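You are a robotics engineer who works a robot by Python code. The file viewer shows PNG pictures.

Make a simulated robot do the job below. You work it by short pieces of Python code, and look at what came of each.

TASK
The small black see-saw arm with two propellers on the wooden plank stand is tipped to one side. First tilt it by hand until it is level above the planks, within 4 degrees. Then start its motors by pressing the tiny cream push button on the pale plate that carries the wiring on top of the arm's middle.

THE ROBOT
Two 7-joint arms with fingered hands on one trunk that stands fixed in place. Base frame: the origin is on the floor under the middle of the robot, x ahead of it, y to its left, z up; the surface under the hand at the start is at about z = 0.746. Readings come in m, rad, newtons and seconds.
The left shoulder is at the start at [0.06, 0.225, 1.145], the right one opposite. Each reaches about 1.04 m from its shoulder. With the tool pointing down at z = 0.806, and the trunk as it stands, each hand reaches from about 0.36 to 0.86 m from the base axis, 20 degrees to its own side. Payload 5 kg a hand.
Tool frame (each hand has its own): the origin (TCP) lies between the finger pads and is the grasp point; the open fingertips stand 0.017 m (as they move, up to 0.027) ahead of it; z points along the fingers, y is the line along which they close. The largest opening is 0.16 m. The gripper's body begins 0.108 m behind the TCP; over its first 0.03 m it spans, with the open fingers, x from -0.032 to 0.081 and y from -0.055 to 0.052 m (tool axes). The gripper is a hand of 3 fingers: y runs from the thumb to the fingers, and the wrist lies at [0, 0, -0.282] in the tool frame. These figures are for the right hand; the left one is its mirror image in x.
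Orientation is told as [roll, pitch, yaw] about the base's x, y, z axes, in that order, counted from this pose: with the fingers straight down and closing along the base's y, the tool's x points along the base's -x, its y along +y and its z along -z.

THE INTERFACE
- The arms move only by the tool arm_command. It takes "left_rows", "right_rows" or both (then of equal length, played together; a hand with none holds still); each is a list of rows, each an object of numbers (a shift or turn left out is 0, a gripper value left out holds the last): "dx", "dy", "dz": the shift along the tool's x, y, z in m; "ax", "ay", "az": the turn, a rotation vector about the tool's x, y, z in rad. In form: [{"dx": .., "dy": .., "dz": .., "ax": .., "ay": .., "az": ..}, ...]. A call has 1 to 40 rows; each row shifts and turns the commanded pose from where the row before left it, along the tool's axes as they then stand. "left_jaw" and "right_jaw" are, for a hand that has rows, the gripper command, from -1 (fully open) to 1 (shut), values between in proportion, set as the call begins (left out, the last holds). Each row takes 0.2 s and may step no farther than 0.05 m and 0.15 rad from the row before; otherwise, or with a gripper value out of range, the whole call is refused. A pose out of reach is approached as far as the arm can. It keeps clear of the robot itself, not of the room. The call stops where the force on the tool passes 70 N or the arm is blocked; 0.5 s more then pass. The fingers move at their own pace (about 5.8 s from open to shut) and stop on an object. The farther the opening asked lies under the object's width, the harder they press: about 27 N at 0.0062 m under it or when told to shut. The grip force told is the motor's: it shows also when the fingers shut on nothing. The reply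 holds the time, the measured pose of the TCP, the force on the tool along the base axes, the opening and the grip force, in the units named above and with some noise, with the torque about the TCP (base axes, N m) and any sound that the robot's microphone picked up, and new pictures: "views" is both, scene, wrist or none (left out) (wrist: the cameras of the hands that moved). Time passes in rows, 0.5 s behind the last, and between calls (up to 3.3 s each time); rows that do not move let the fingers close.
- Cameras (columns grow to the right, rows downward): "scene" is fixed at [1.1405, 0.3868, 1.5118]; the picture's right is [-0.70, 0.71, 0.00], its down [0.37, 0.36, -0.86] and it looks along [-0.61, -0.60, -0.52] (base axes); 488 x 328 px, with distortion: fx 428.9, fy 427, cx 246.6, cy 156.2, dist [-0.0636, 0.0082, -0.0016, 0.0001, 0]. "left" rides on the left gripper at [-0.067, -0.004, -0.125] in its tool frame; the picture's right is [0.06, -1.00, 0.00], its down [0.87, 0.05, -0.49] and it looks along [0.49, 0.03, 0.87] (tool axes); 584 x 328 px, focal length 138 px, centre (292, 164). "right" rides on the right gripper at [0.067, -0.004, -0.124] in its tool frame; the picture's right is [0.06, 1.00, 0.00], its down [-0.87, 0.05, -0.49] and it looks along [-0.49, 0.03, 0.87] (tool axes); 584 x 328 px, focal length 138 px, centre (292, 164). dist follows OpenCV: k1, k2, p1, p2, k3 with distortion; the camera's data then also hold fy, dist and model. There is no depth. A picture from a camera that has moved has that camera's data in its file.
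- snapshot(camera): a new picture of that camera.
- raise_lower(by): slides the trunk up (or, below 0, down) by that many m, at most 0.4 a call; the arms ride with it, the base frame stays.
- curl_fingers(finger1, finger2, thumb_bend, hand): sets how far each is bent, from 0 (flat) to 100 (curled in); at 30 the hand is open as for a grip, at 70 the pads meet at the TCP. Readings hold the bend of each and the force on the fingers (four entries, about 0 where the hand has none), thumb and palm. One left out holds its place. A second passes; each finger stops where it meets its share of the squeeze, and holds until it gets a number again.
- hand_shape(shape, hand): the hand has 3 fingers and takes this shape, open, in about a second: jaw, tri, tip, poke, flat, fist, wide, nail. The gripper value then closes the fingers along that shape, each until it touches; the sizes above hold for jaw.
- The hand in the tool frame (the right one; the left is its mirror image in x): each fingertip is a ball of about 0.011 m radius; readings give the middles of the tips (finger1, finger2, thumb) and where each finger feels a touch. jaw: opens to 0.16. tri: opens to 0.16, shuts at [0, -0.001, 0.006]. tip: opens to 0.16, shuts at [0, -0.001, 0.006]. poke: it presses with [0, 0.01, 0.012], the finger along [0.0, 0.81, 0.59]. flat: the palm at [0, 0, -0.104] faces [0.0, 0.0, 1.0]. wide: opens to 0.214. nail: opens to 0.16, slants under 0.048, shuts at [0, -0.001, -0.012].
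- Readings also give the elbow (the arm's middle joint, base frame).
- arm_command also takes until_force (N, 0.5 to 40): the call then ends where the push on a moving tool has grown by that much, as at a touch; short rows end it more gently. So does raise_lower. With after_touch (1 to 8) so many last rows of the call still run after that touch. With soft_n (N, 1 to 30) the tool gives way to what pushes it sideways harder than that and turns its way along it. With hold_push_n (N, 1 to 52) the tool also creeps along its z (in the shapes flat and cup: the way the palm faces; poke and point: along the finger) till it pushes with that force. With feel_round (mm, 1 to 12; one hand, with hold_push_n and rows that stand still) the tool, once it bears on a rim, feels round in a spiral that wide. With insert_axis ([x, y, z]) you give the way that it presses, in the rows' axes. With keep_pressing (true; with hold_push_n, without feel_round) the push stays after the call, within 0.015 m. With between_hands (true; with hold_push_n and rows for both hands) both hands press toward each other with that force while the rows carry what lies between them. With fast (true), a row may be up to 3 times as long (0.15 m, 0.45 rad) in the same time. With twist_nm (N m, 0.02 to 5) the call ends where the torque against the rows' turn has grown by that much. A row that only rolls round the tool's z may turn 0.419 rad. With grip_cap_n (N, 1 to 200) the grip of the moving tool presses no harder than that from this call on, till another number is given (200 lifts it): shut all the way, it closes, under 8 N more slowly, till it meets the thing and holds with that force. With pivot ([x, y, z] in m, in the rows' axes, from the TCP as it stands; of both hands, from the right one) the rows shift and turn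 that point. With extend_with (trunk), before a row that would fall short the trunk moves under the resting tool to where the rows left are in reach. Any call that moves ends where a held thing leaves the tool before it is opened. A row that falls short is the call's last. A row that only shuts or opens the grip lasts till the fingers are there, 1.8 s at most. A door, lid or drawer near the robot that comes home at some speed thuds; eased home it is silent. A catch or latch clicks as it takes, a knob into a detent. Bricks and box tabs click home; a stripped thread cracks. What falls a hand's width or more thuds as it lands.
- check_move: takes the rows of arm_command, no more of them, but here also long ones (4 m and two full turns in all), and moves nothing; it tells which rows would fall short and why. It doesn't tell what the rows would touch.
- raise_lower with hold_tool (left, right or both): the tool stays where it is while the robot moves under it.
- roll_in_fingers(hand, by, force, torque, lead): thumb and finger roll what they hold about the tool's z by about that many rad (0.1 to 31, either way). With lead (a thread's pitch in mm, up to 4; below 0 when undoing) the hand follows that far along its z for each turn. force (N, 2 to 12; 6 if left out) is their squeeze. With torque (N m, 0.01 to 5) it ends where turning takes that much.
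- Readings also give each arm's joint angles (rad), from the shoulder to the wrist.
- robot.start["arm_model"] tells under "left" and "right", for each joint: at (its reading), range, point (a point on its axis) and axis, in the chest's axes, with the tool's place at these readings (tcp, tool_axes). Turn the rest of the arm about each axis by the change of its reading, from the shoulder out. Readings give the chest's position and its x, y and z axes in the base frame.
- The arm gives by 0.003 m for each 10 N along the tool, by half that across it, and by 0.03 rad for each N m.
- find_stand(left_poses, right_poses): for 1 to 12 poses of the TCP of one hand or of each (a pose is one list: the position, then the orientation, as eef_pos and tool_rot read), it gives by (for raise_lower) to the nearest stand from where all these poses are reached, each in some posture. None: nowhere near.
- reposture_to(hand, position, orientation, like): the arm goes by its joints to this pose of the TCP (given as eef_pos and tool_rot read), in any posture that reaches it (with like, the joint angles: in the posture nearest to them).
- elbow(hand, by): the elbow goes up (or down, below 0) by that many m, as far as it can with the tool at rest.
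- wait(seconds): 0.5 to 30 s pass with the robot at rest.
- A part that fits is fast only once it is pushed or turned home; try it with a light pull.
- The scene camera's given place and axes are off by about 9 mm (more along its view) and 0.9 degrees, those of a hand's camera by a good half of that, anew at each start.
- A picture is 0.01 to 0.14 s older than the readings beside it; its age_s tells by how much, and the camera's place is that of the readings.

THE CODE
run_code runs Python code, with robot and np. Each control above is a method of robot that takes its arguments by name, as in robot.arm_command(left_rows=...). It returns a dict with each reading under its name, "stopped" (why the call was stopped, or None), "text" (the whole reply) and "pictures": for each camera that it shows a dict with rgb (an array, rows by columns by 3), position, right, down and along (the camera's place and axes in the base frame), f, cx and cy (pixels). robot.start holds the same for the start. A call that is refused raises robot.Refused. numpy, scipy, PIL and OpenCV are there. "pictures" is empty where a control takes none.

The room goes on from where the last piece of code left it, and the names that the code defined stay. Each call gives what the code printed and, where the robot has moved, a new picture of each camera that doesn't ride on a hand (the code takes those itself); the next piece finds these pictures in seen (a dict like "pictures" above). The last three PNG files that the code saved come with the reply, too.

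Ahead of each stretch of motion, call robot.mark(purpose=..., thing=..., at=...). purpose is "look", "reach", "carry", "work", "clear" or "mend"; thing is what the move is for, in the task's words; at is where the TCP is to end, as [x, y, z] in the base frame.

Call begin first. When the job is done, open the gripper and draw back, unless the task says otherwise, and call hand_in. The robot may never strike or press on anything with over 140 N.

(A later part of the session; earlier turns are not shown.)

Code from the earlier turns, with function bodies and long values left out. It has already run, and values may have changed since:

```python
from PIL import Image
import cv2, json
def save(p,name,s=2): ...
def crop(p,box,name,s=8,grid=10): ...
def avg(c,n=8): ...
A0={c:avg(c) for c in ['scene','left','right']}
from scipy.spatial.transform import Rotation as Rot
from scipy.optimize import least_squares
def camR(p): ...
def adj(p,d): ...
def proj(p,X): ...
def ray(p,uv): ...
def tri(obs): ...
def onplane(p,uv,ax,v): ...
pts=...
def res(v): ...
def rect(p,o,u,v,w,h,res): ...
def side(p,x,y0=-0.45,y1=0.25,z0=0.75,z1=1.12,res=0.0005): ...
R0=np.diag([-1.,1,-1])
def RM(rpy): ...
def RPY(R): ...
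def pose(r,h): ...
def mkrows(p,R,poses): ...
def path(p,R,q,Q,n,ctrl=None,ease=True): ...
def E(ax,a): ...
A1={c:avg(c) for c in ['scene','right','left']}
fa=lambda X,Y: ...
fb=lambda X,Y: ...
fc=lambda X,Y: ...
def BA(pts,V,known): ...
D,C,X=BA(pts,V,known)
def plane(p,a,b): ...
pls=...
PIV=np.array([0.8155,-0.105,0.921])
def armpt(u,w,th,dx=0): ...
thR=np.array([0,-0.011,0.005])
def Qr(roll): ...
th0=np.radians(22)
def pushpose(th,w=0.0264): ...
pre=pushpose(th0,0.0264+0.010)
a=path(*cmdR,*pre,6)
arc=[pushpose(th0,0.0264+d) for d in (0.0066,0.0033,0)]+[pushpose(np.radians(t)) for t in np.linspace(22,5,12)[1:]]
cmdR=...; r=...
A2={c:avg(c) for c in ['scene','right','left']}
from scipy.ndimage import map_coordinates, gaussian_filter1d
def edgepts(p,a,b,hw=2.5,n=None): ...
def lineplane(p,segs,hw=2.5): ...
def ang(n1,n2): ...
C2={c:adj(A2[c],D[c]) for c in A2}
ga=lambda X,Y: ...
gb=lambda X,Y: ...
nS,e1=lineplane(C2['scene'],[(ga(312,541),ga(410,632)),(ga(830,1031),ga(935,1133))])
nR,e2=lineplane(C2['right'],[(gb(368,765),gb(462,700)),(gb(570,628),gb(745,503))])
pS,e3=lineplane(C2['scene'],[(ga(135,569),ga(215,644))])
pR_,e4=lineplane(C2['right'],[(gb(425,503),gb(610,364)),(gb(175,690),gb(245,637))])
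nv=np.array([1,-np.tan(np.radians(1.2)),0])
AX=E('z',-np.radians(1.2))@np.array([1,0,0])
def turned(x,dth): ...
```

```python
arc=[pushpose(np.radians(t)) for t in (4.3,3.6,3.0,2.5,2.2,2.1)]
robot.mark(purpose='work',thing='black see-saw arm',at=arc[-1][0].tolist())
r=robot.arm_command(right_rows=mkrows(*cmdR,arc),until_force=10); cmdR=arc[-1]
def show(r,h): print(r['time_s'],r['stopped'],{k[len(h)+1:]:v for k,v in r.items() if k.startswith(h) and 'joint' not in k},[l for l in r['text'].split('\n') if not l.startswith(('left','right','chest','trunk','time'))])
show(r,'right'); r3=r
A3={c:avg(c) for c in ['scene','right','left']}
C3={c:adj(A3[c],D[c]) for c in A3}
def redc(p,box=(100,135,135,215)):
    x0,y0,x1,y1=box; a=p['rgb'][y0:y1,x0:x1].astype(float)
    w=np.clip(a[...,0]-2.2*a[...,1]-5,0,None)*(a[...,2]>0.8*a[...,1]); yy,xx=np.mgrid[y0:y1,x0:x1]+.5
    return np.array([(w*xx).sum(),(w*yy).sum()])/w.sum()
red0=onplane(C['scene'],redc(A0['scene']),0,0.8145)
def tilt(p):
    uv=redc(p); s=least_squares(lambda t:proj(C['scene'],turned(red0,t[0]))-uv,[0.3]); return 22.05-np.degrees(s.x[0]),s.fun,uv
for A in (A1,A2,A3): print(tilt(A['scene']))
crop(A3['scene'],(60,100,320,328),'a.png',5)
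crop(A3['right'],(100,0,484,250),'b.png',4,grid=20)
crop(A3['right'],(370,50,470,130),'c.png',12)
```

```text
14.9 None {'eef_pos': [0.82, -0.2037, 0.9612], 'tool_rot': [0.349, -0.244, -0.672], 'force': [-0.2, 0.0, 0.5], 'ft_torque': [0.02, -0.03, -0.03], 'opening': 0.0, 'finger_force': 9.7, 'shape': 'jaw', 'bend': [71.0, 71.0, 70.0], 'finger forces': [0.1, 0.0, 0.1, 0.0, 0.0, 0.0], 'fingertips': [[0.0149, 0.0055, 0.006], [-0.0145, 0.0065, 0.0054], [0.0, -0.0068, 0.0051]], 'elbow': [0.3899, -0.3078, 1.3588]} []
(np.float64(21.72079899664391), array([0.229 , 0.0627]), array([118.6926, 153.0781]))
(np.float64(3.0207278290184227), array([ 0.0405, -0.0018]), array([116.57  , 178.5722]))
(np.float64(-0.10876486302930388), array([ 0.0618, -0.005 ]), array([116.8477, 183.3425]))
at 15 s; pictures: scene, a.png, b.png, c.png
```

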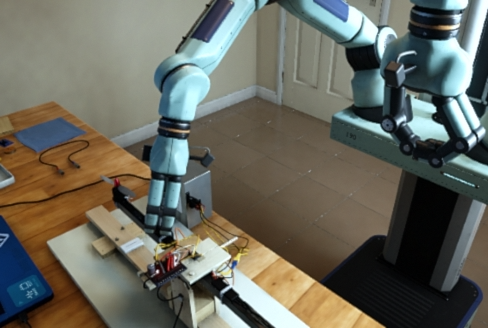

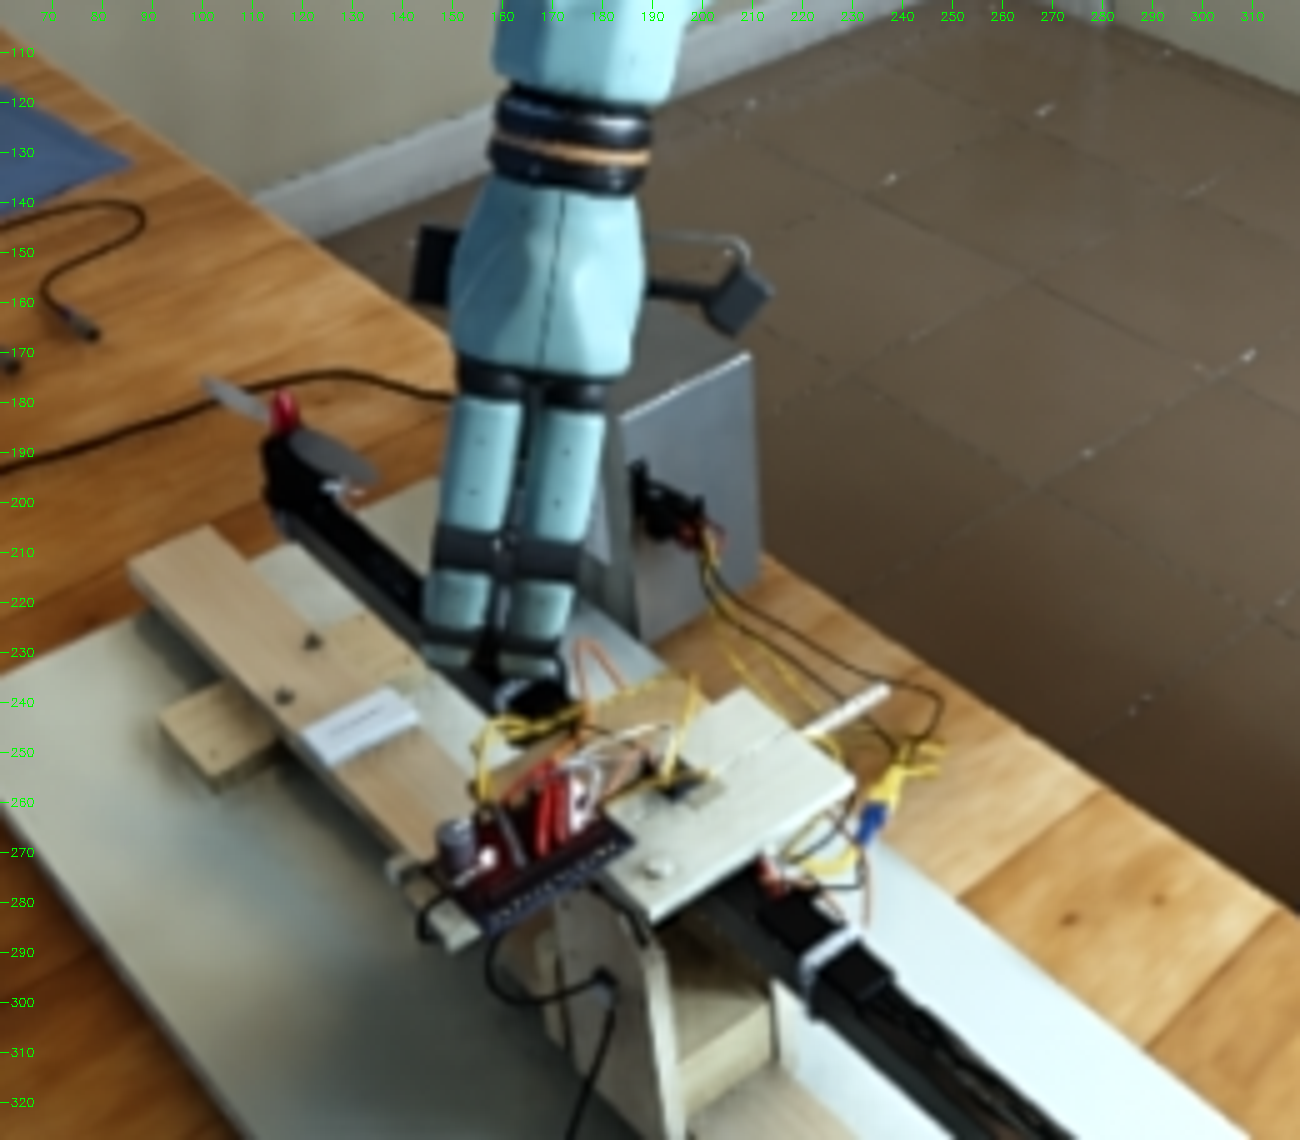

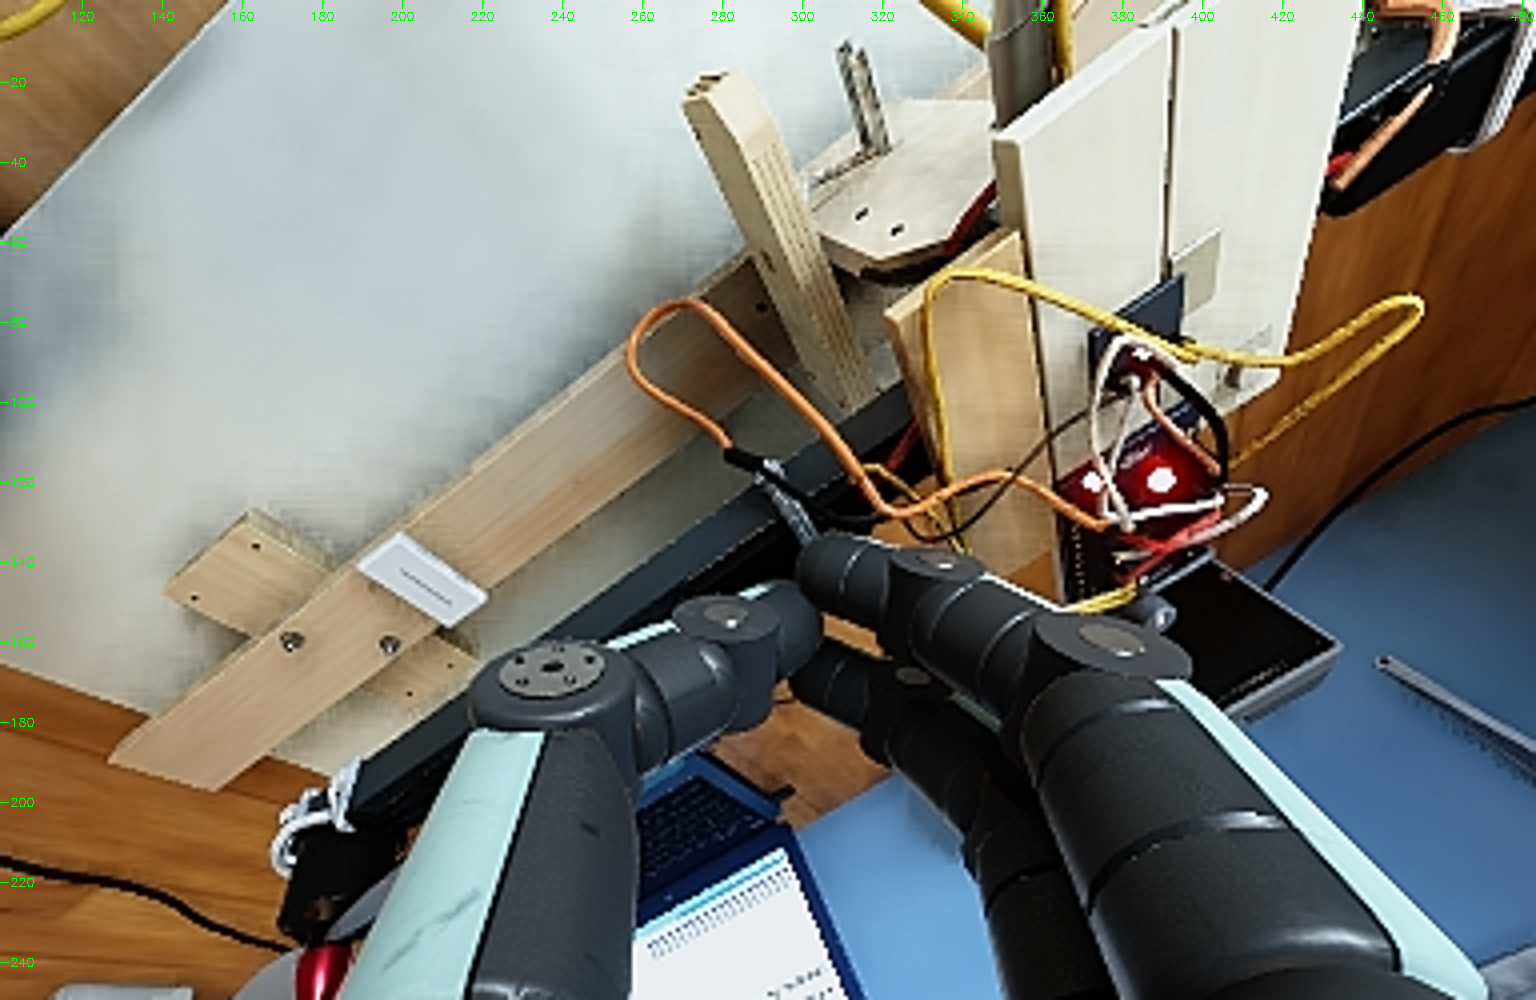

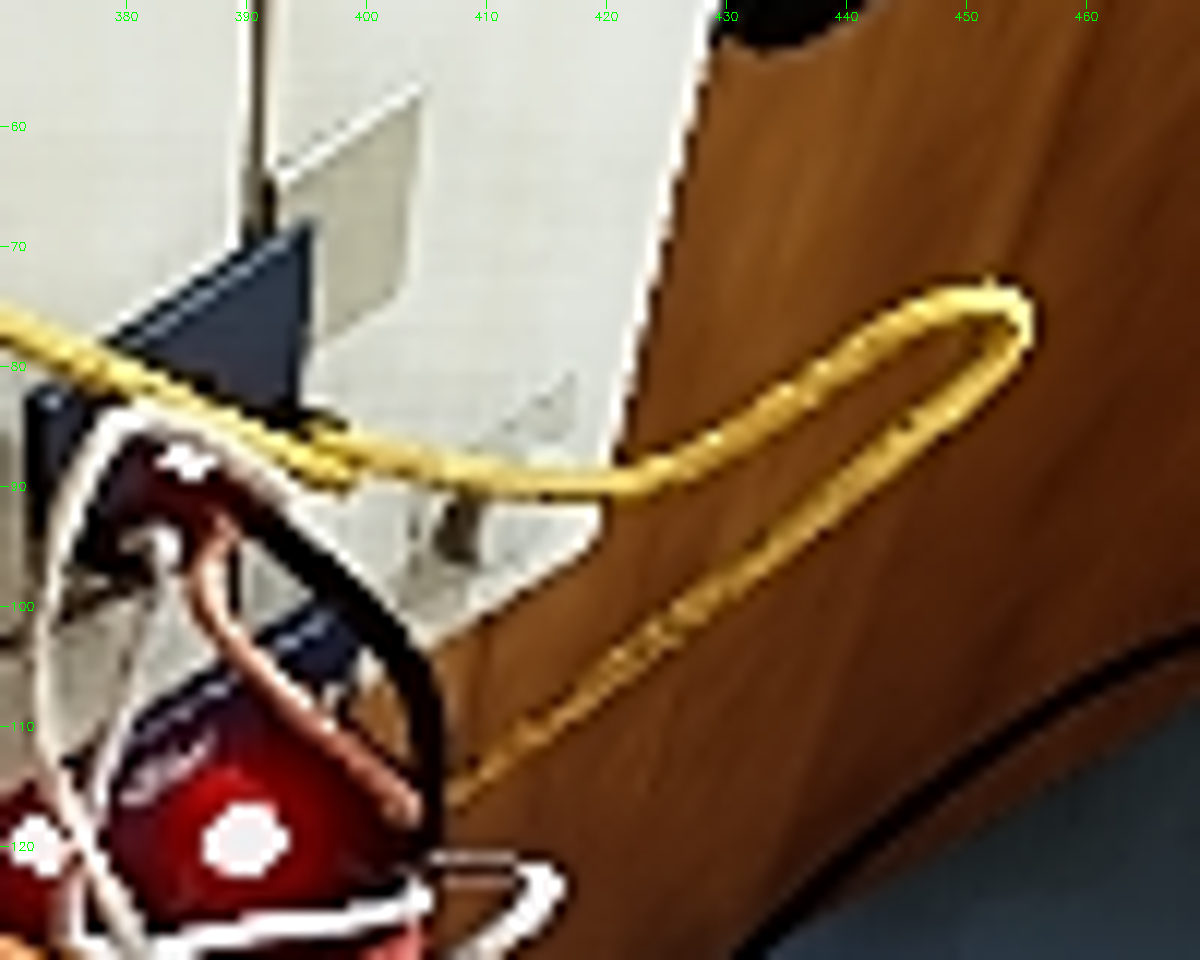

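```python
robot.mark(purpose='reach',thing='cream push button',at=[0.88,-0.09,1.05])
r=robot.curl_fingers(finger1=30,hand='left'); show(r,'left'); show(r,'right')
A4={c:avg(c,4) for c in ['scene','left']}
print(tilt(A4['scene']))
crop(A4['scene'],(320,0,488,230),'a.png',5)
crop(A4['left'],(60,80,420,300),'b.png',4,grid=20)
```

```text
16.5 None {'eef_pos': [0.6169, 0.162, 1.1885], 'tool_rot': [-0.001, 0.001, -0.001], 'force': [1.0, -0.5, -0.1], 'mean force': [0.04, 0.04, -0.11], 'ft_torque': [0.03, 0.02, 0.01], 'opening': 0.0008, 'finger_force': 0.0, 'shape': 'fingers', 'bend': [70.0, 71.0, 100.0], 'finger forces': [0.0, 0.0, 0.0, 0.1, 0.0, 0.0], 'fingertips': [[-0.0144, 0.0244, -0.0174], [0.0148, 0.0238, -0.0217], [-0.0004, 0.0281, -0.0166]], 'elbow': [0.277, 0.2726, 1.4833]} []
16.5 None {'eef_pos': [0.82, -0.2038, 0.9612], 'tool_rot': [0.349, -0.244, -0.672], 'force': [-0.1, -0.5, 0.1], 'mean force': [0.09, -0.03, 0.0], 'ft_torque': [0.01, -0.01, 0.0], 'opening': 0.0, 'finger_force': 3.1, 'shape': 'jaw', 'bend': [71.0, 71.0, 70.0], 'finger forces': [0.1, 0.1, 0.0, 0.0, 0.0, 0.1], 'fingertips': [[0.0149, 0.0055, 0.006], [-0.0145, 0.0065, 0.0054], [-0.0001, -0.0079, 0.0049]], 'elbow': [0.3899, -0.3078, 1.3588]} []
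(np.float64(-0.10523102198126821), array([ 0.0539, -0.0044]), array([116.8552, 183.3364]))
at 17 s; pictures: scene, a.png, b.png
```

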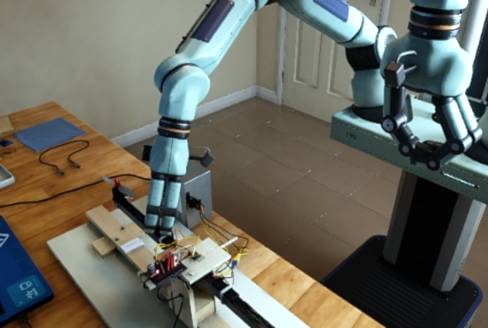

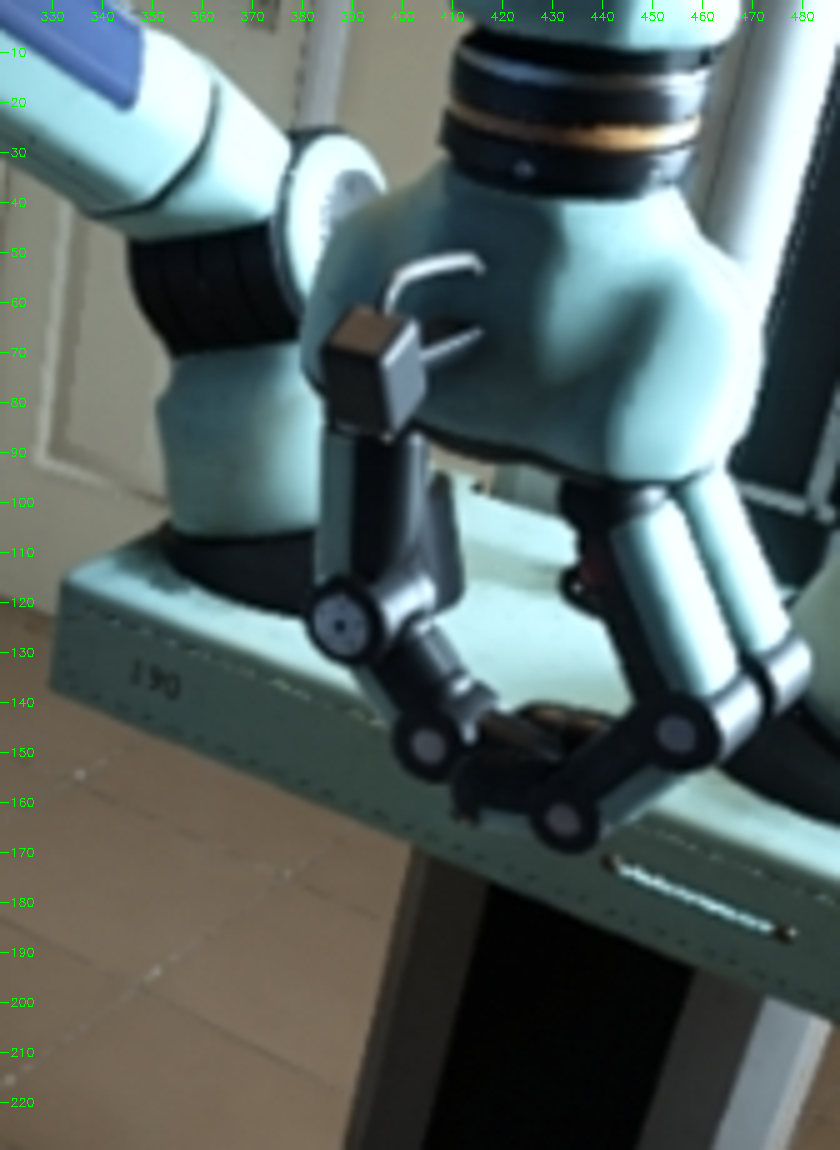

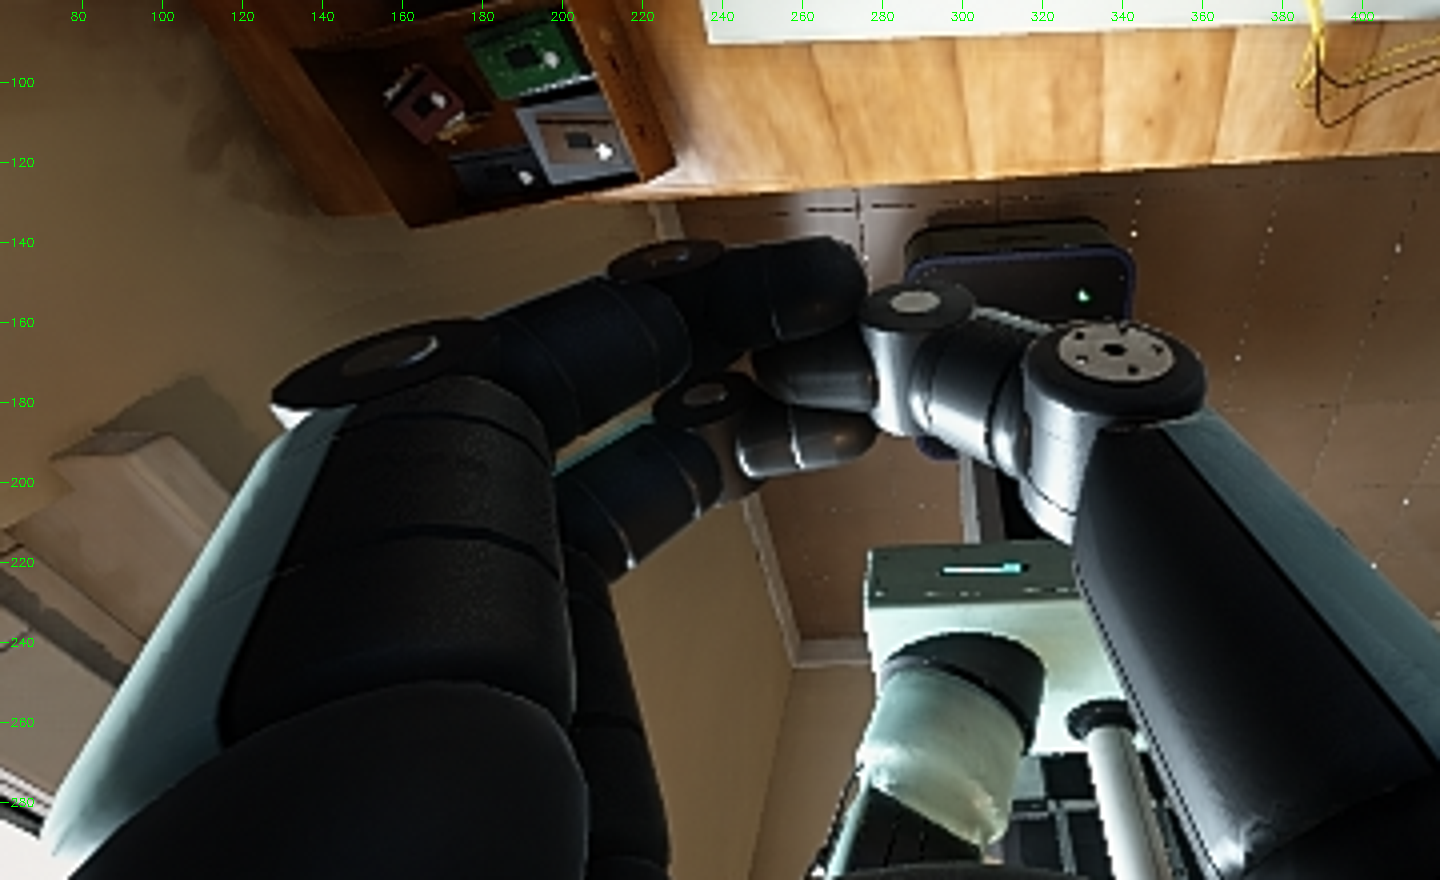

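```python
print(r['text'])
r=robot.wait(seconds=1.0); show(r,'left')
crop(avg('left',2),(60,80,420,300),'b.png',4,grid=20)
```

```text
time_s: 16.5
left_eef_pos: [0.6169, 0.162, 1.1885]
left_tool_rot: [-0.001, 0.001, -0.001]
left_force: [1.0, -0.5, -0.1]
left_mean force: [0.04, 0.04, -0.11]
left_ft_torque: [0.03, 0.02, 0.01]
left_opening: 0.0008
left_finger_force: 0.0
left_shape: fingers
left_bend: [70.0, 71.0, 100.0]
left_finger forces: [0.0, 0.0, 0.0, 0.1, 0.0, 0.0]
left_fingertips: [[-0.0144, 0.0244, -0.0174], [0.0148, 0.0238, -0.0217], [-0.0004, 0.0281, -0.0166]]
left_joint angles: [-0.337, 0.511, -0.059, 1.3, -0.838, 1.726, 1.382]
left_elbow: [0.277, 0.2726, 1.4833]
right_eef_pos: [0.82, -0.2038, 0.9612]
right_tool_rot: [0.349, -0.244, -0.672]
right_force: [-0.1, -0.5, 0.1]
right_mean force: [0.09, -0.03, 0.0]
right_ft_torque: [0.01, -0.01, 0.0]
right_opening: 0.0
right_finger_force: 3.1
right_shape: jaw
right_bend: [71.0, 71.0, 70.0]
right_finger forces: [0.1, 0.1, 0.0, 0.0, 0.0, 0.1]
right_fingertips: [[0.0149, 0.0055, 0.006], [-0.0145, 0.0065, 0.0054], [-0.0001, -0.0079, 0.0049]]
right_joint angles: [0.028, 0.869, 0.079, 1.271, -0.637, 0.745, -0.883]
right_elbow: [0.3899, -0.3078, 1.3588]
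trunk travel left (down, up): [-0.533, 0.057]
chest position: [-0.0001, 0.0001, 1.1442]
chest axes: [[1.0, 0.0, -0.0001], [0.0, 1.0, 0.0], [0.0001, 0.0, 1.0]]
19.6 None {'eef_pos': [0.6169, 0.162, 1.1885], 'tool_rot': [-0.001, 0.001, -0.001], 'force': [-0.2, 0.4, 0.8], 'mean force': [-0.06, -0.29, 0.23], 'ft_torque': [-0.02, 0.04, -0.01], 'opening': 0.0008, 'finger_force': 0.0, 'shape': 'fingers', 'bend': [70.0, 71.0, 100.0], 'finger forces': [0.1, 0.0, 0.1, 0.1, 0.0, 0.0], 'fingertips': [[-0.0153, 0.0233, -0.0157], [0.0143, 0.0227, -0.0199], [-0.0004, 0.0281, -0.0166]], 'elbow': [0.277, 0.2726, 1.4833]} []
at 20 s; pictures: scene, b.png
```

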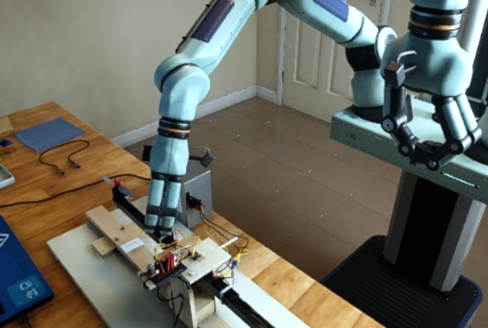

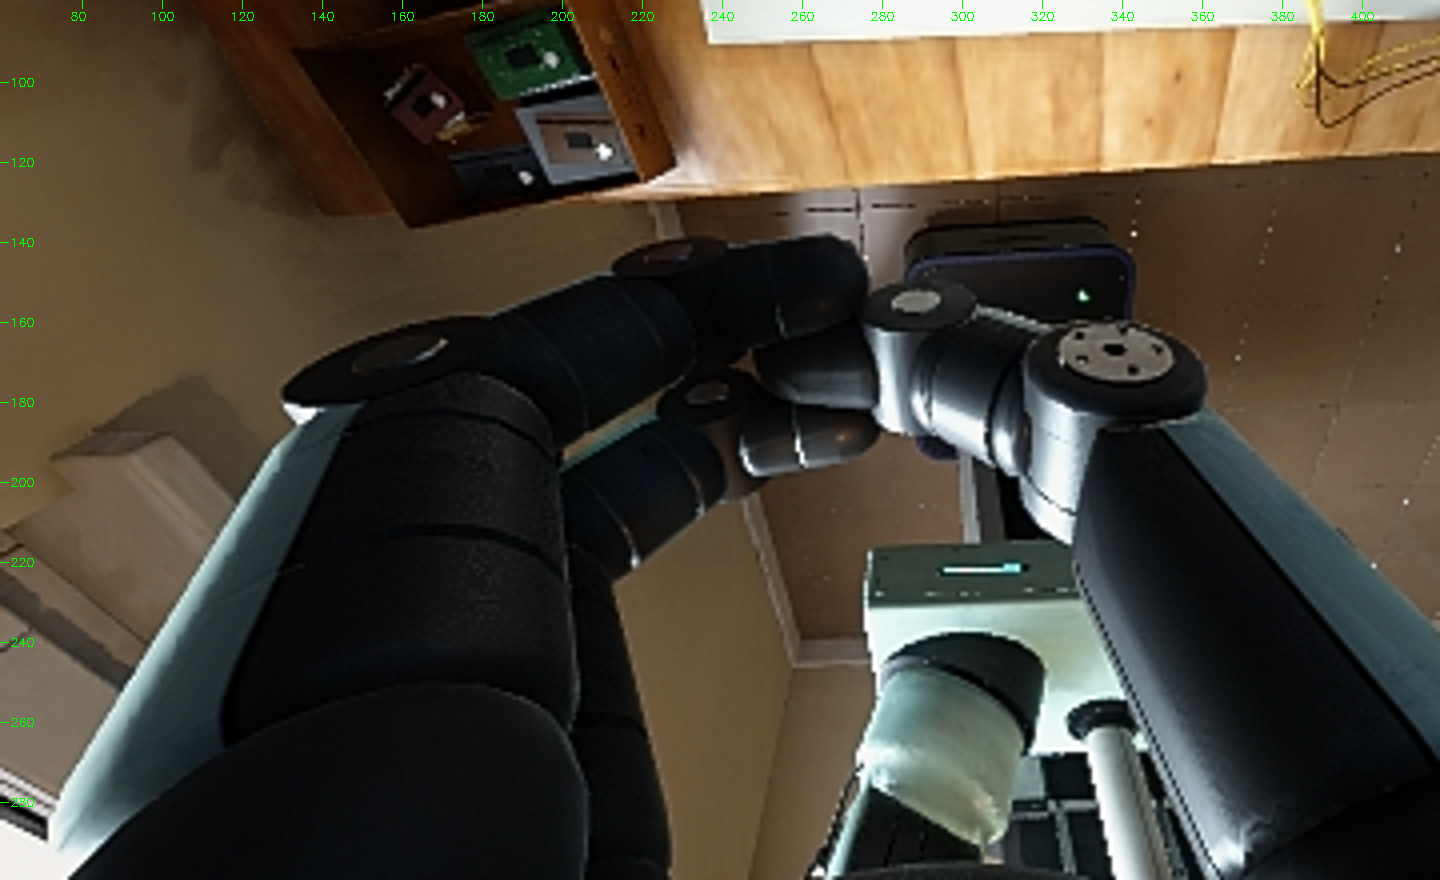

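```python
robot.mark(purpose='mend',thing='left hand, for the cream push button',at=[0.6169,0.162,1.1885])
r=robot.hand_shape(shape='jaw',hand='left'); show(r,'left')
crop(avg('left',2),(60,80,520,300),'b.png',3,grid=20)
print(tilt(avg('scene',3)))
```

```text
20.6 None {'eef_pos': [0.6169, 0.162, 1.1884], 'tool_rot': [-0.001, 0.001, -0.001], 'force': [-0.6, -0.7, -0.4], 'ft_torque': [-0.05, 0.02, 0.0], 'opening': 0.1595, 'finger_force': 0.0, 'shape': 'jaw', 'bend': [32.0, 30.0, 30.0], 'finger forces': [0.1, 0.0, 0.0, 0.0, 0.0, 0.1], 'fingertips': [[-0.0151, 0.087, 0.0073], [0.0147, 0.0912, 0.0057], [-0.0003, -0.0907, 0.0059]], 'elbow': [0.277, 0.2726, 1.4833]} []
(np.float64(-0.08864836327953185), array([ 0.0469, -0.0038]), array([116.8601, 183.3103]))
at 21 s; pictures: scene, b.png
```

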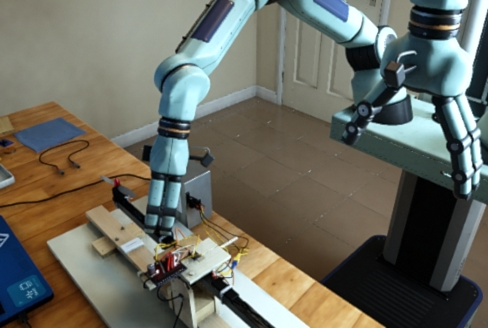

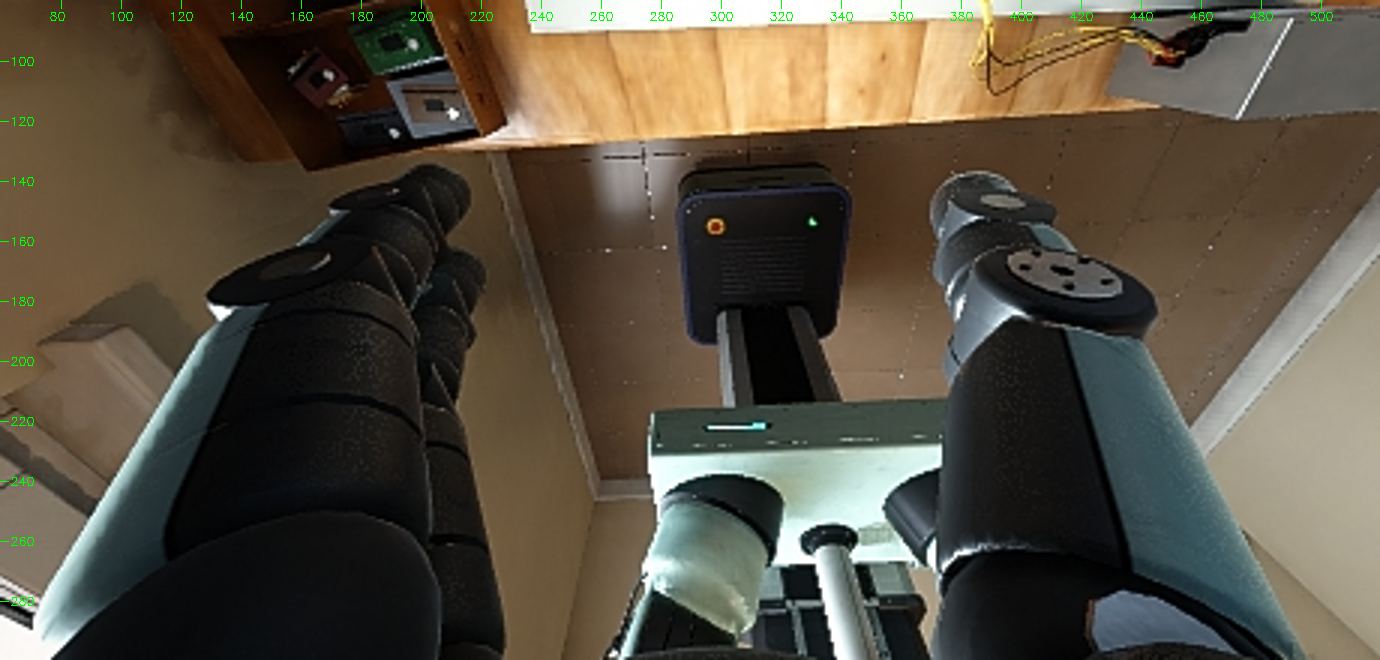

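```python
pl,Rl=pose(r,'left'); rL0=r; AL0=avg('left',6)
for t in r['left_fingertips']: print(proj(AL0,pl+Rl@np.array(t)),proj(adj(AL0,D['left']),pl+Rl@np.array(t)))
dth=np.radians(22.15)
BT=turned(X['button'],dth); YT=turned(X['yellowtip'],dth); print('button',BT,'wire',YT)
print('button now',tri([(C3['scene'],ga(656,864)),(C3['right'],(411.5,92))]),proj(C3['scene'],BT),proj(C3['right'],BT))
print('wire now',tri([(C3['scene'],ga(708,773)),(C3['right'],(453,75))]))
thL=np.array([0,-0.091,0.0055])
for yaw,lean in ((-52,50),(-45,50),(-45,45)):
    QL=E('z',np.radians(yaw))@E('y',np.radians(-lean))@R0
    hv=BT+[0,0.004,0.011+0.03]-QL@thL
    aL=path(pl,Rl,hv,QL,20,ctrl=[0.86,0.06,1.13])
    b=path(*aL[-1],BT+[0,0,0.003]-QL@thL,QL,4)
    print(yaw,lean,robot.check_move(left_rows=mkrows(pl,Rl,aL+b))['text'])
    print(max(np.linalg.norm(q+Q@[0,0,-0.282]-[0.06,0.225,1.145]) for q,Q in aL+b))
    hp=np.array([thL,[0,-0.08,-0.055],[0,-0.04,-0.11],[0,0,-0.14],[0,0,-0.2],[0,0,-0.282],[0.015,0.091,0.006],[0.015,0.08,-0.055],[0.015,0.04,-0.11]])
    W=np.array([q+hp@Q.T for q,Q in aL+b]); print(W[-1].round(3))
    rad=np.clip(np.linalg.norm(W[...,:2]-[0.821,0.16],axis=2)-0.065,0,None); print('prop',np.hypot(rad,W[...,2]-0.98).min(0))
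    print('wire',np.linalg.norm(W-YT,axis=2).min(0))
```

```text
[208.7042 148.2568] [207.6183 145.3697]
[213.6154 173.1658] [212.7281 171.2227]
[378.7459 152.5335] [383.0828 150.0934]
button [ 0.8431 -0.0688  0.9467] wire [ 0.8184 -0.0667  0.9771]
button now [ 0.8427 -0.0693  0.9466] [191.545  273.0483] [411.6205  92.7742]
wire now [ 0.8186 -0.0667  0.9764]
-52 50 every row is in reach
left fingertips at the last pose, as now bent (base frame): [[0.992, 0.035, 0.962], [0.98, 0.05, 0.939], [0.842, -0.069, 0.951]]
0.7223085898740066
[[ 0.843 -0.069  0.95 ]
 [ 0.823 -0.026  0.989]
 [ 0.829  0.032  1.024]
 [ 0.846  0.075  1.043]
 [ 0.818  0.111  1.082]
 [ 0.779  0.161  1.135]
 [ 0.981  0.051  0.938]
 [ 0.943  0.081  0.977]
 [ 0.886  0.089  1.012]]
prop [0.1566 0.1208 0.0768 0.0675 0.1018 0.1545 0.0749 0.0806 0.045 ]
wire [0.025  0.043  0.11   0.1588 0.2064 0.2793 0.2021 0.1932 0.1735]
-45 50 every row is in reach
left fingertips at the last pose, as now bent (base frame): [[0.979, 0.052, 0.962], [0.965, 0.066, 0.939], [0.843, -0.069, 0.951]]
0.6958149628805872
[[ 0.843 -0.069  0.95 ]
 [ 0.818 -0.028  0.989]
 [ 0.817  0.03   1.024]
 [ 0.829  0.074  1.043]
 [ 0.796  0.107  1.082]
 [ 0.752  0.151  1.135]
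 [ 0.965  0.066  0.938]
 [ 0.924  0.092  0.977]
 [ 0.866  0.093  1.012]]
prop [0.1568 0.1236 0.0787 0.0667 0.1018 0.1546 0.0678 0.0587 0.0361]
wire [0.025  0.0401 0.1073 0.1561 0.2039 0.277  0.2006 0.1906 0.1706]
-45 45 every row is in reach
left fingertips at the last pose, as now bent (base frame): [[0.979, 0.051, 0.961], [0.964, 0.066, 0.94], [0.843, -0.069, 0.951]]
0.7099676484701964
[[ 0.843 -0.069  0.95 ]
 [ 0.821 -0.031  0.993]
 [ 0.821  0.025  1.031]
 [ 0.835  0.068  1.053]
 [ 0.805  0.098  1.095]
 [ 0.764  0.139  1.153]
 [ 0.965  0.067  0.939]
 [ 0.926  0.09   0.982]
 [ 0.871  0.089  1.021]]
prop [0.1567 0.1264 0.0869 0.0777 0.115  0.173  0.0684 0.0616 0.0461]
wire [0.025  0.0391 0.1066 0.1555 0.2032 0.2763 0.2005 0.1902 0.1699]
at 23 s; pictures: scene
```

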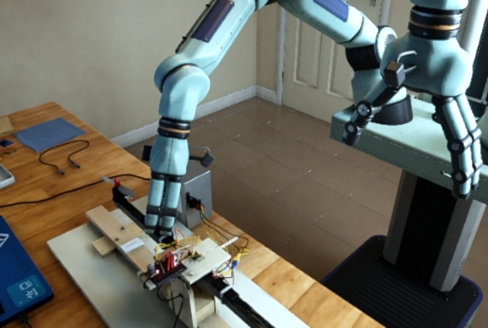

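```python
QL=E('z',np.radians(-53))@E('y',np.radians(-46))@R0
BT=np.array([0.8429,-0.069,0.9467])
hv=BT+[0.002,0.004,0.011+0.025]-QL@thL
aL=path(pl,Rl,hv,QL,20,ctrl=[0.87,0.05,1.135])
ck=robot.check_move(left_rows=mkrows(pl,Rl,aL+path(*aL[-1],BT+[0,0,0.003]-QL@thL,QL,4)))['text']; print(ck)
if ck.startswith('every'):
    robot.mark(purpose='reach',thing='cream push button',at=hv.tolist())
    r=robot.arm_command(left_rows=mkrows(pl,Rl,aL)); cmdL=aL[-1]; r5=r
    show(r,'left'); show(r,'right'); print(hv,RPY(QL),r['chest position'])
    A5={c:avg(c) for c in ['scene','right','left']}; C5={c:adj(A5[c],D[c]) for c in A5}
    print(tilt(A5['scene']))
    crop(A5['scene'],(90,150,340,328),'a.png',6)
    crop(A5['left'],(0,0,584,328),'b.png',3,grid=20)
    crop(A5['right'],(340,0,584,180),'c.png',6)
```

```text
every row is in reach
left fingertips at the last pose, as now bent (base frame): [[0.995, 0.031, 0.961], [0.982, 0.048, 0.94], [0.843, -0.069, 0.951]]
29.3 None {'eef_pos': [0.9168, -0.0068, 0.9866], 'tool_rot': [0.003, -0.798, -0.927], 'force': [0.0, -0.3, 1.4], 'ft_torque': [0.01, 0.0, -0.04], 'opening': 0.1595, 'finger_force': 0.0, 'shape': 'jaw', 'bend': [30.0, 30.0, 30.0], 'finger forces': [0.0, 0.1, 0.0, 0.0, 0.0, 0.0], 'fingertips': [[-0.0149, 0.0899, 0.005], [0.0154, 0.0893, 0.0059], [-0.0002, -0.0925, 0.0056]], 'elbow': [0.4552, 0.2477, 1.2253]} []
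29.3 None {'eef_pos': [0.8202, -0.2039, 0.961], 'tool_rot': [0.349, -0.244, -0.672], 'force': [0.5, -0.8, -0.2], 'ft_torque': [-0.05, 0.0, 0.01], 'opening': 0.0, 'finger_force': 3.6, 'shape': 'jaw', 'bend': [71.0, 71.0, 70.0], 'finger forces': [0.0, 0.0, 0.1, 0.1, 0.0, 0.0], 'fingertips': [[0.0149, 0.0055, 0.006], [-0.0145, 0.0065, 0.0054], [-0.0001, -0.0079, 0.0049]], 'elbow': [0.3899, -0.3078, 1.3588]} []
[ 0.9152 -0.0071  0.9865] [ 0.     -0.8029 -0.925 ] [0.0001, 0.0, 1.1442]
(np.float64(-0.06581254617039534), array([ 0.0891, -0.0072]), array([116.8151, 183.2784]))
at 30 s; pictures: scene, a.png, b.png, c.png
```

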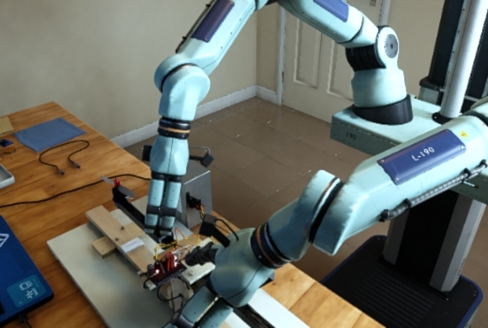

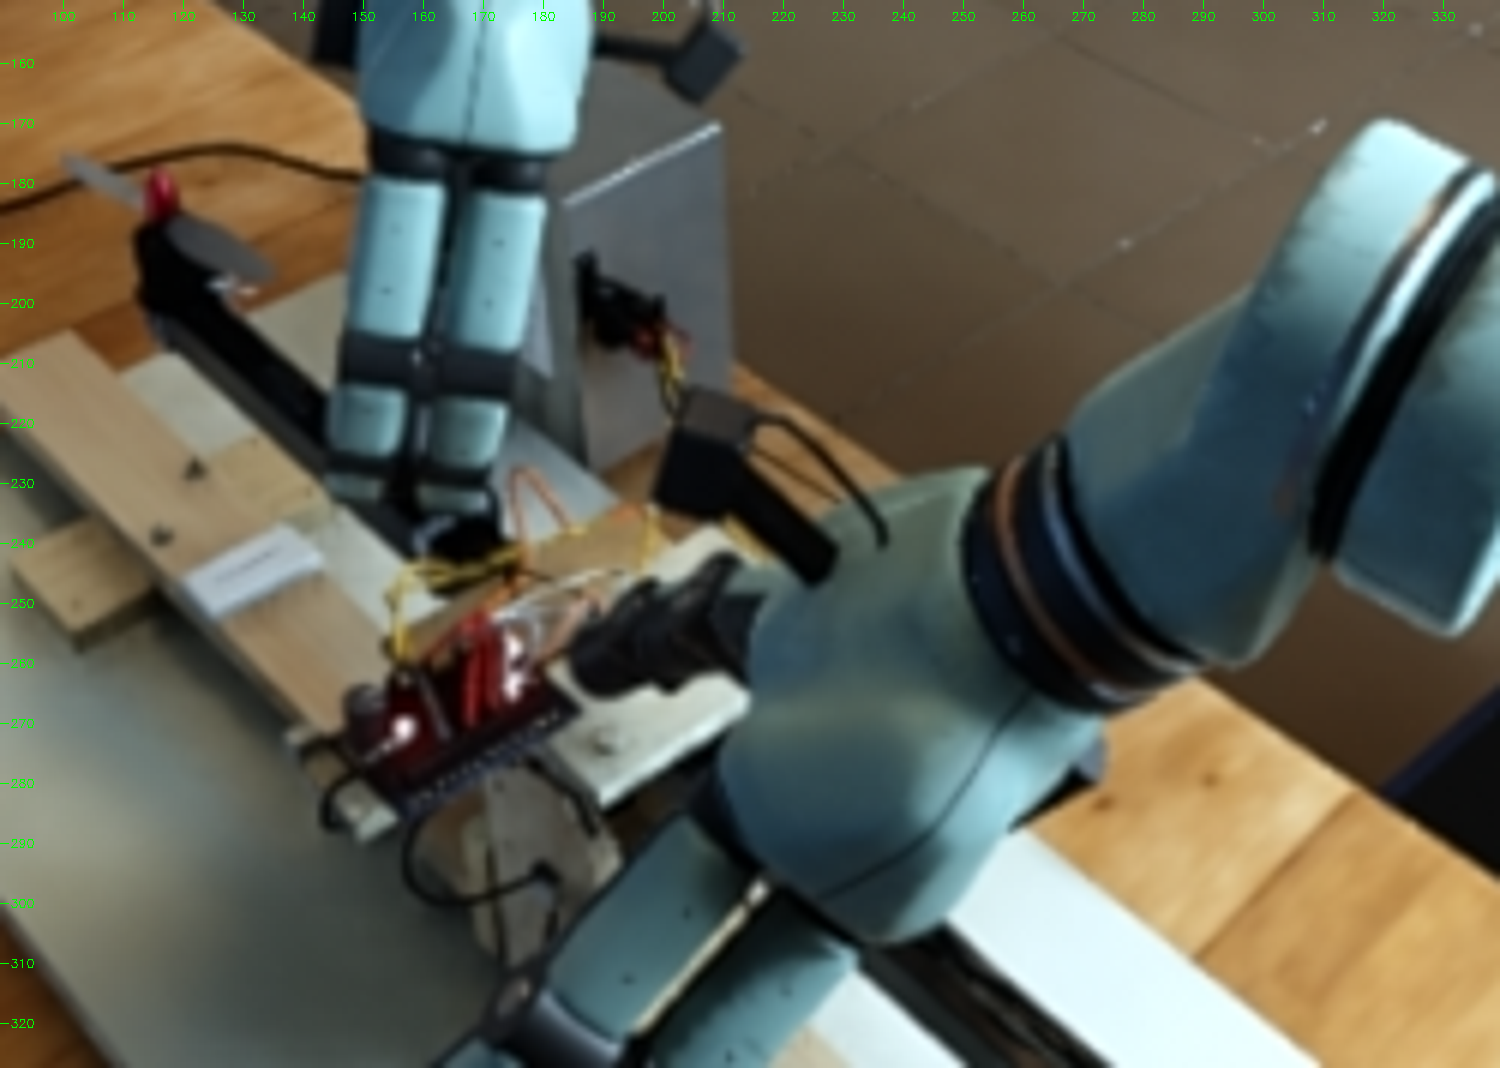

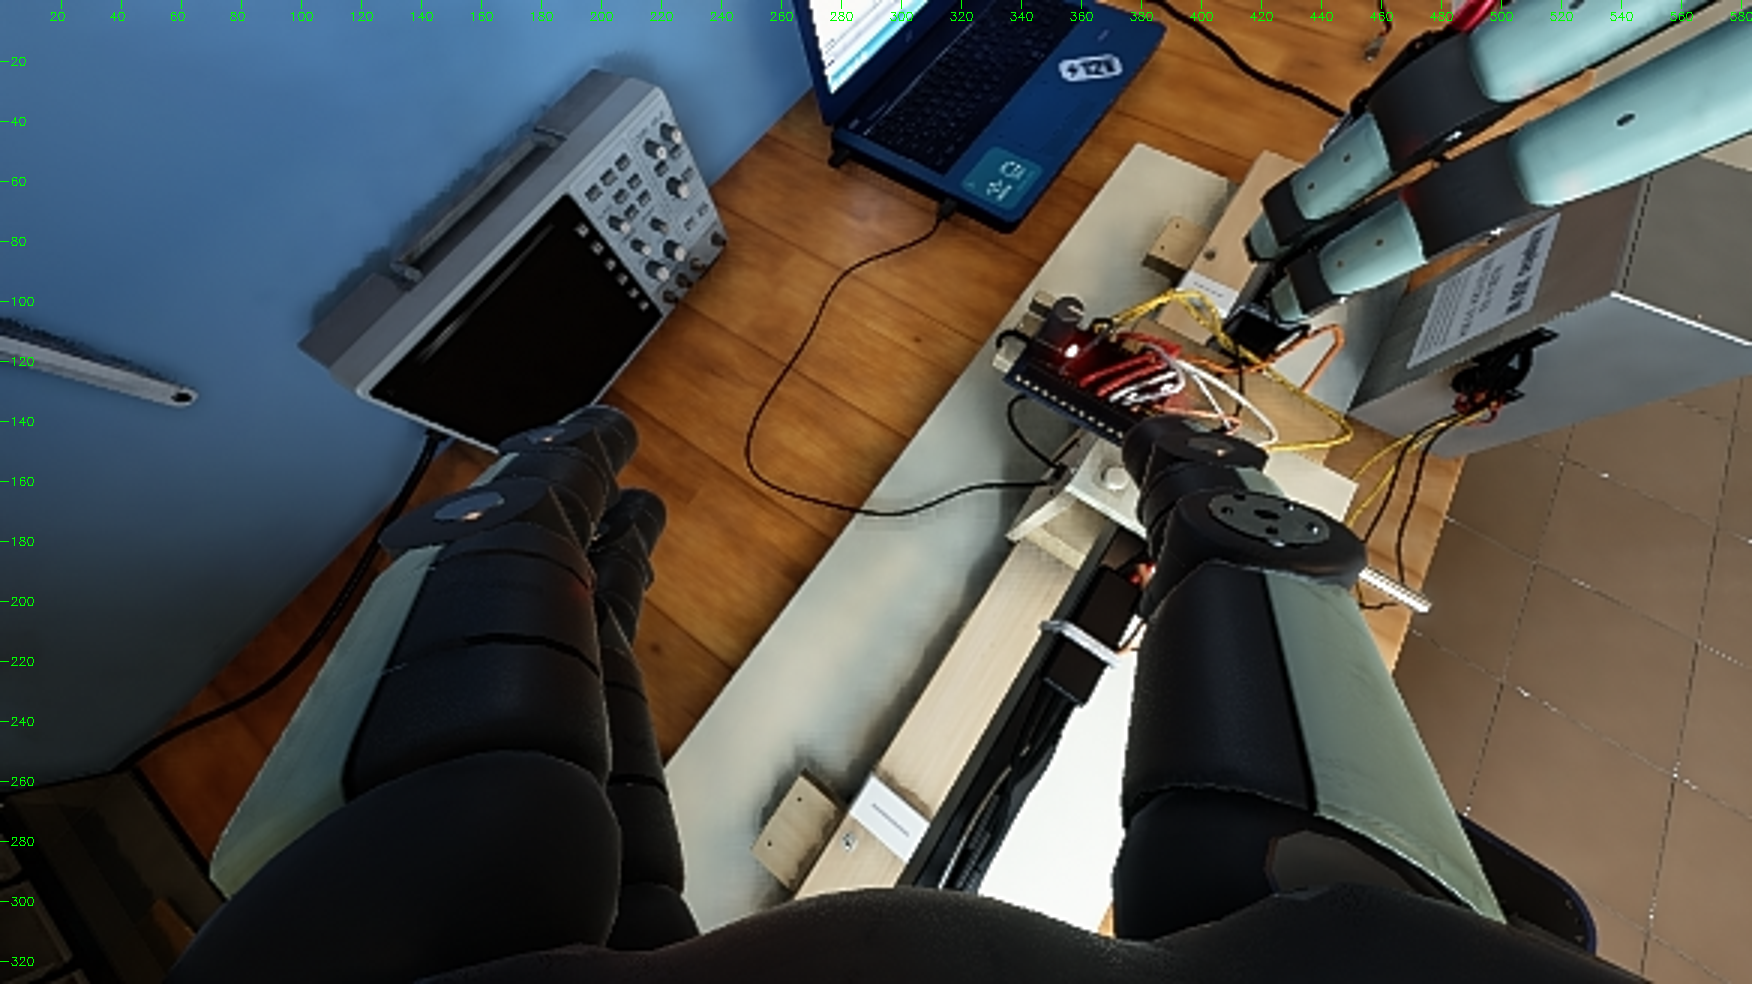

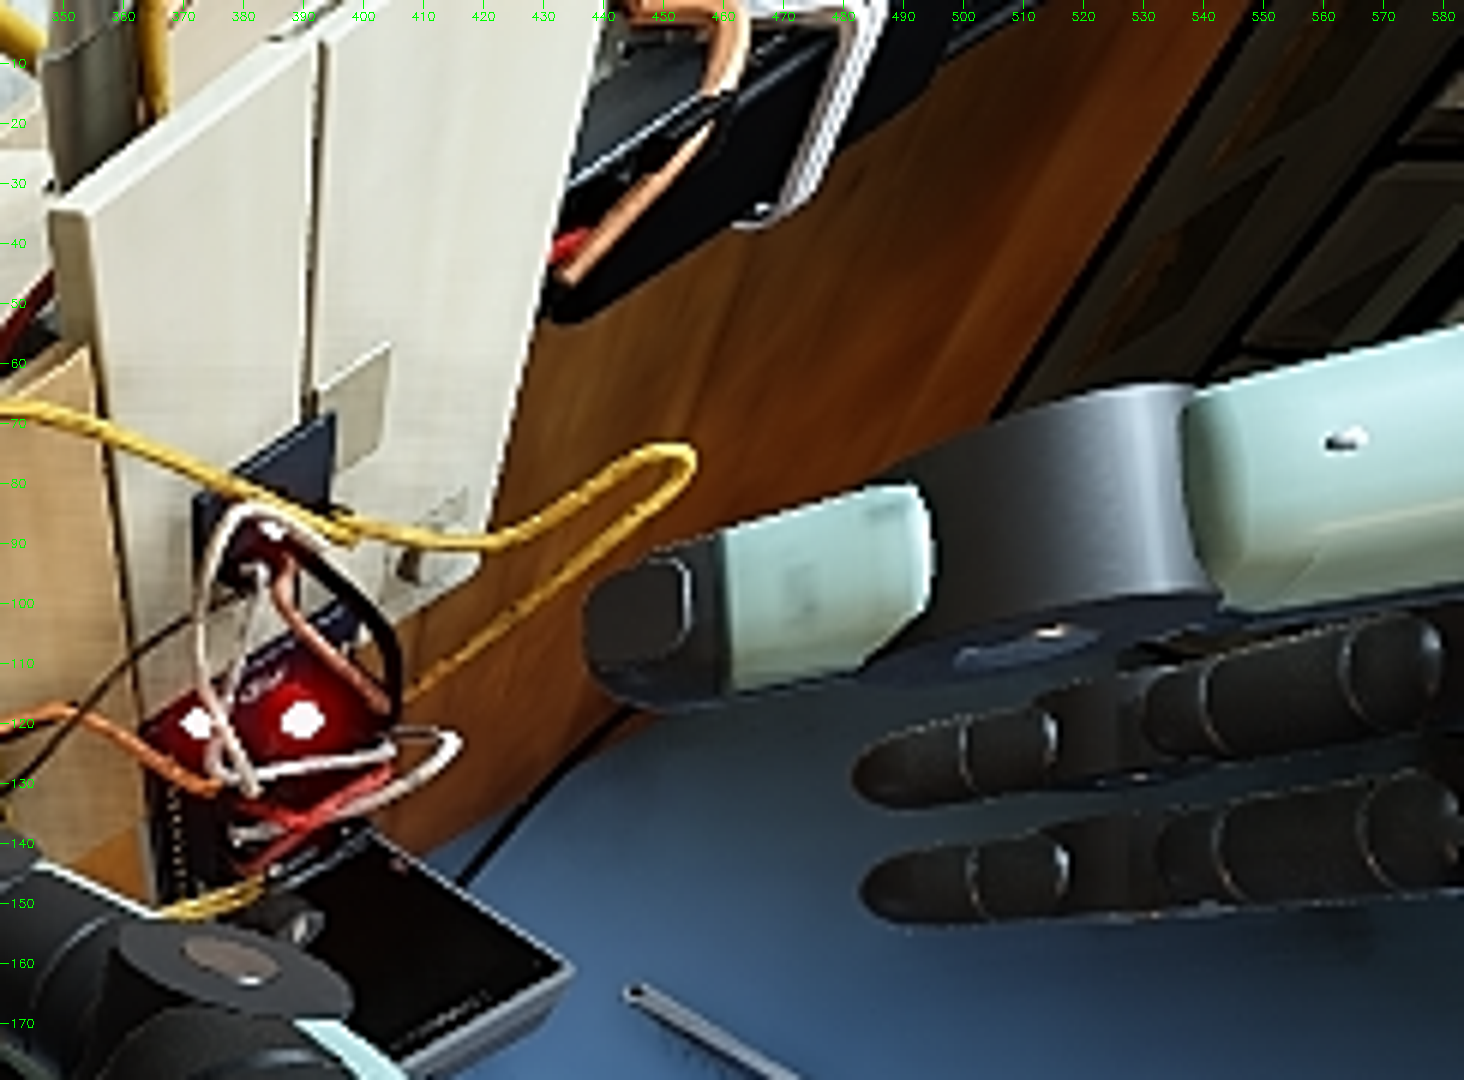

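```python
pL,RL=pose(r5,'left'); ball=pL+RL@np.array(r5['left_fingertips'][2]); print(ball)
def over(p,box,name,s,ball,bt):
    crop(p,box,name,s); a=np.array(Image.open(name))
    f=lambda P:((np.atleast_2d(proj(p,P))-box[:2])*s).round().astype(np.int32)
    t=np.linspace(0,2*np.pi,40)[:,None]; d=ball-p['position']; d/=np.linalg.norm(d); u=np.cross(d,[0,0,1]);u/=np.linalg.norm(u);v=np.cross(d,u)
    cv2.polylines(a,[f(ball+0.011*(np.cos(t)*u+np.sin(t)*v))],True,(0,255,0))
    cv2.polylines(a,[f(bt+0.0045*(np.cos(t)*[1,0,0]+np.sin(t)*[0,1,0]))],True,(255,0,0))
    Image.fromarray(a).save(name)
over(C5['scene'],(165,235,225,290),'a.png',16,ball,BT)
over(C5['left'],(335,125,425,195),'b.png',12,ball,BT)
over(C5['right'],(390,65,490,130),'c.png',12,ball,BT)
```

```text
[ 0.8454 -0.0658  0.9826]
at 30 s; pictures: a.png, b.png, c.png
```

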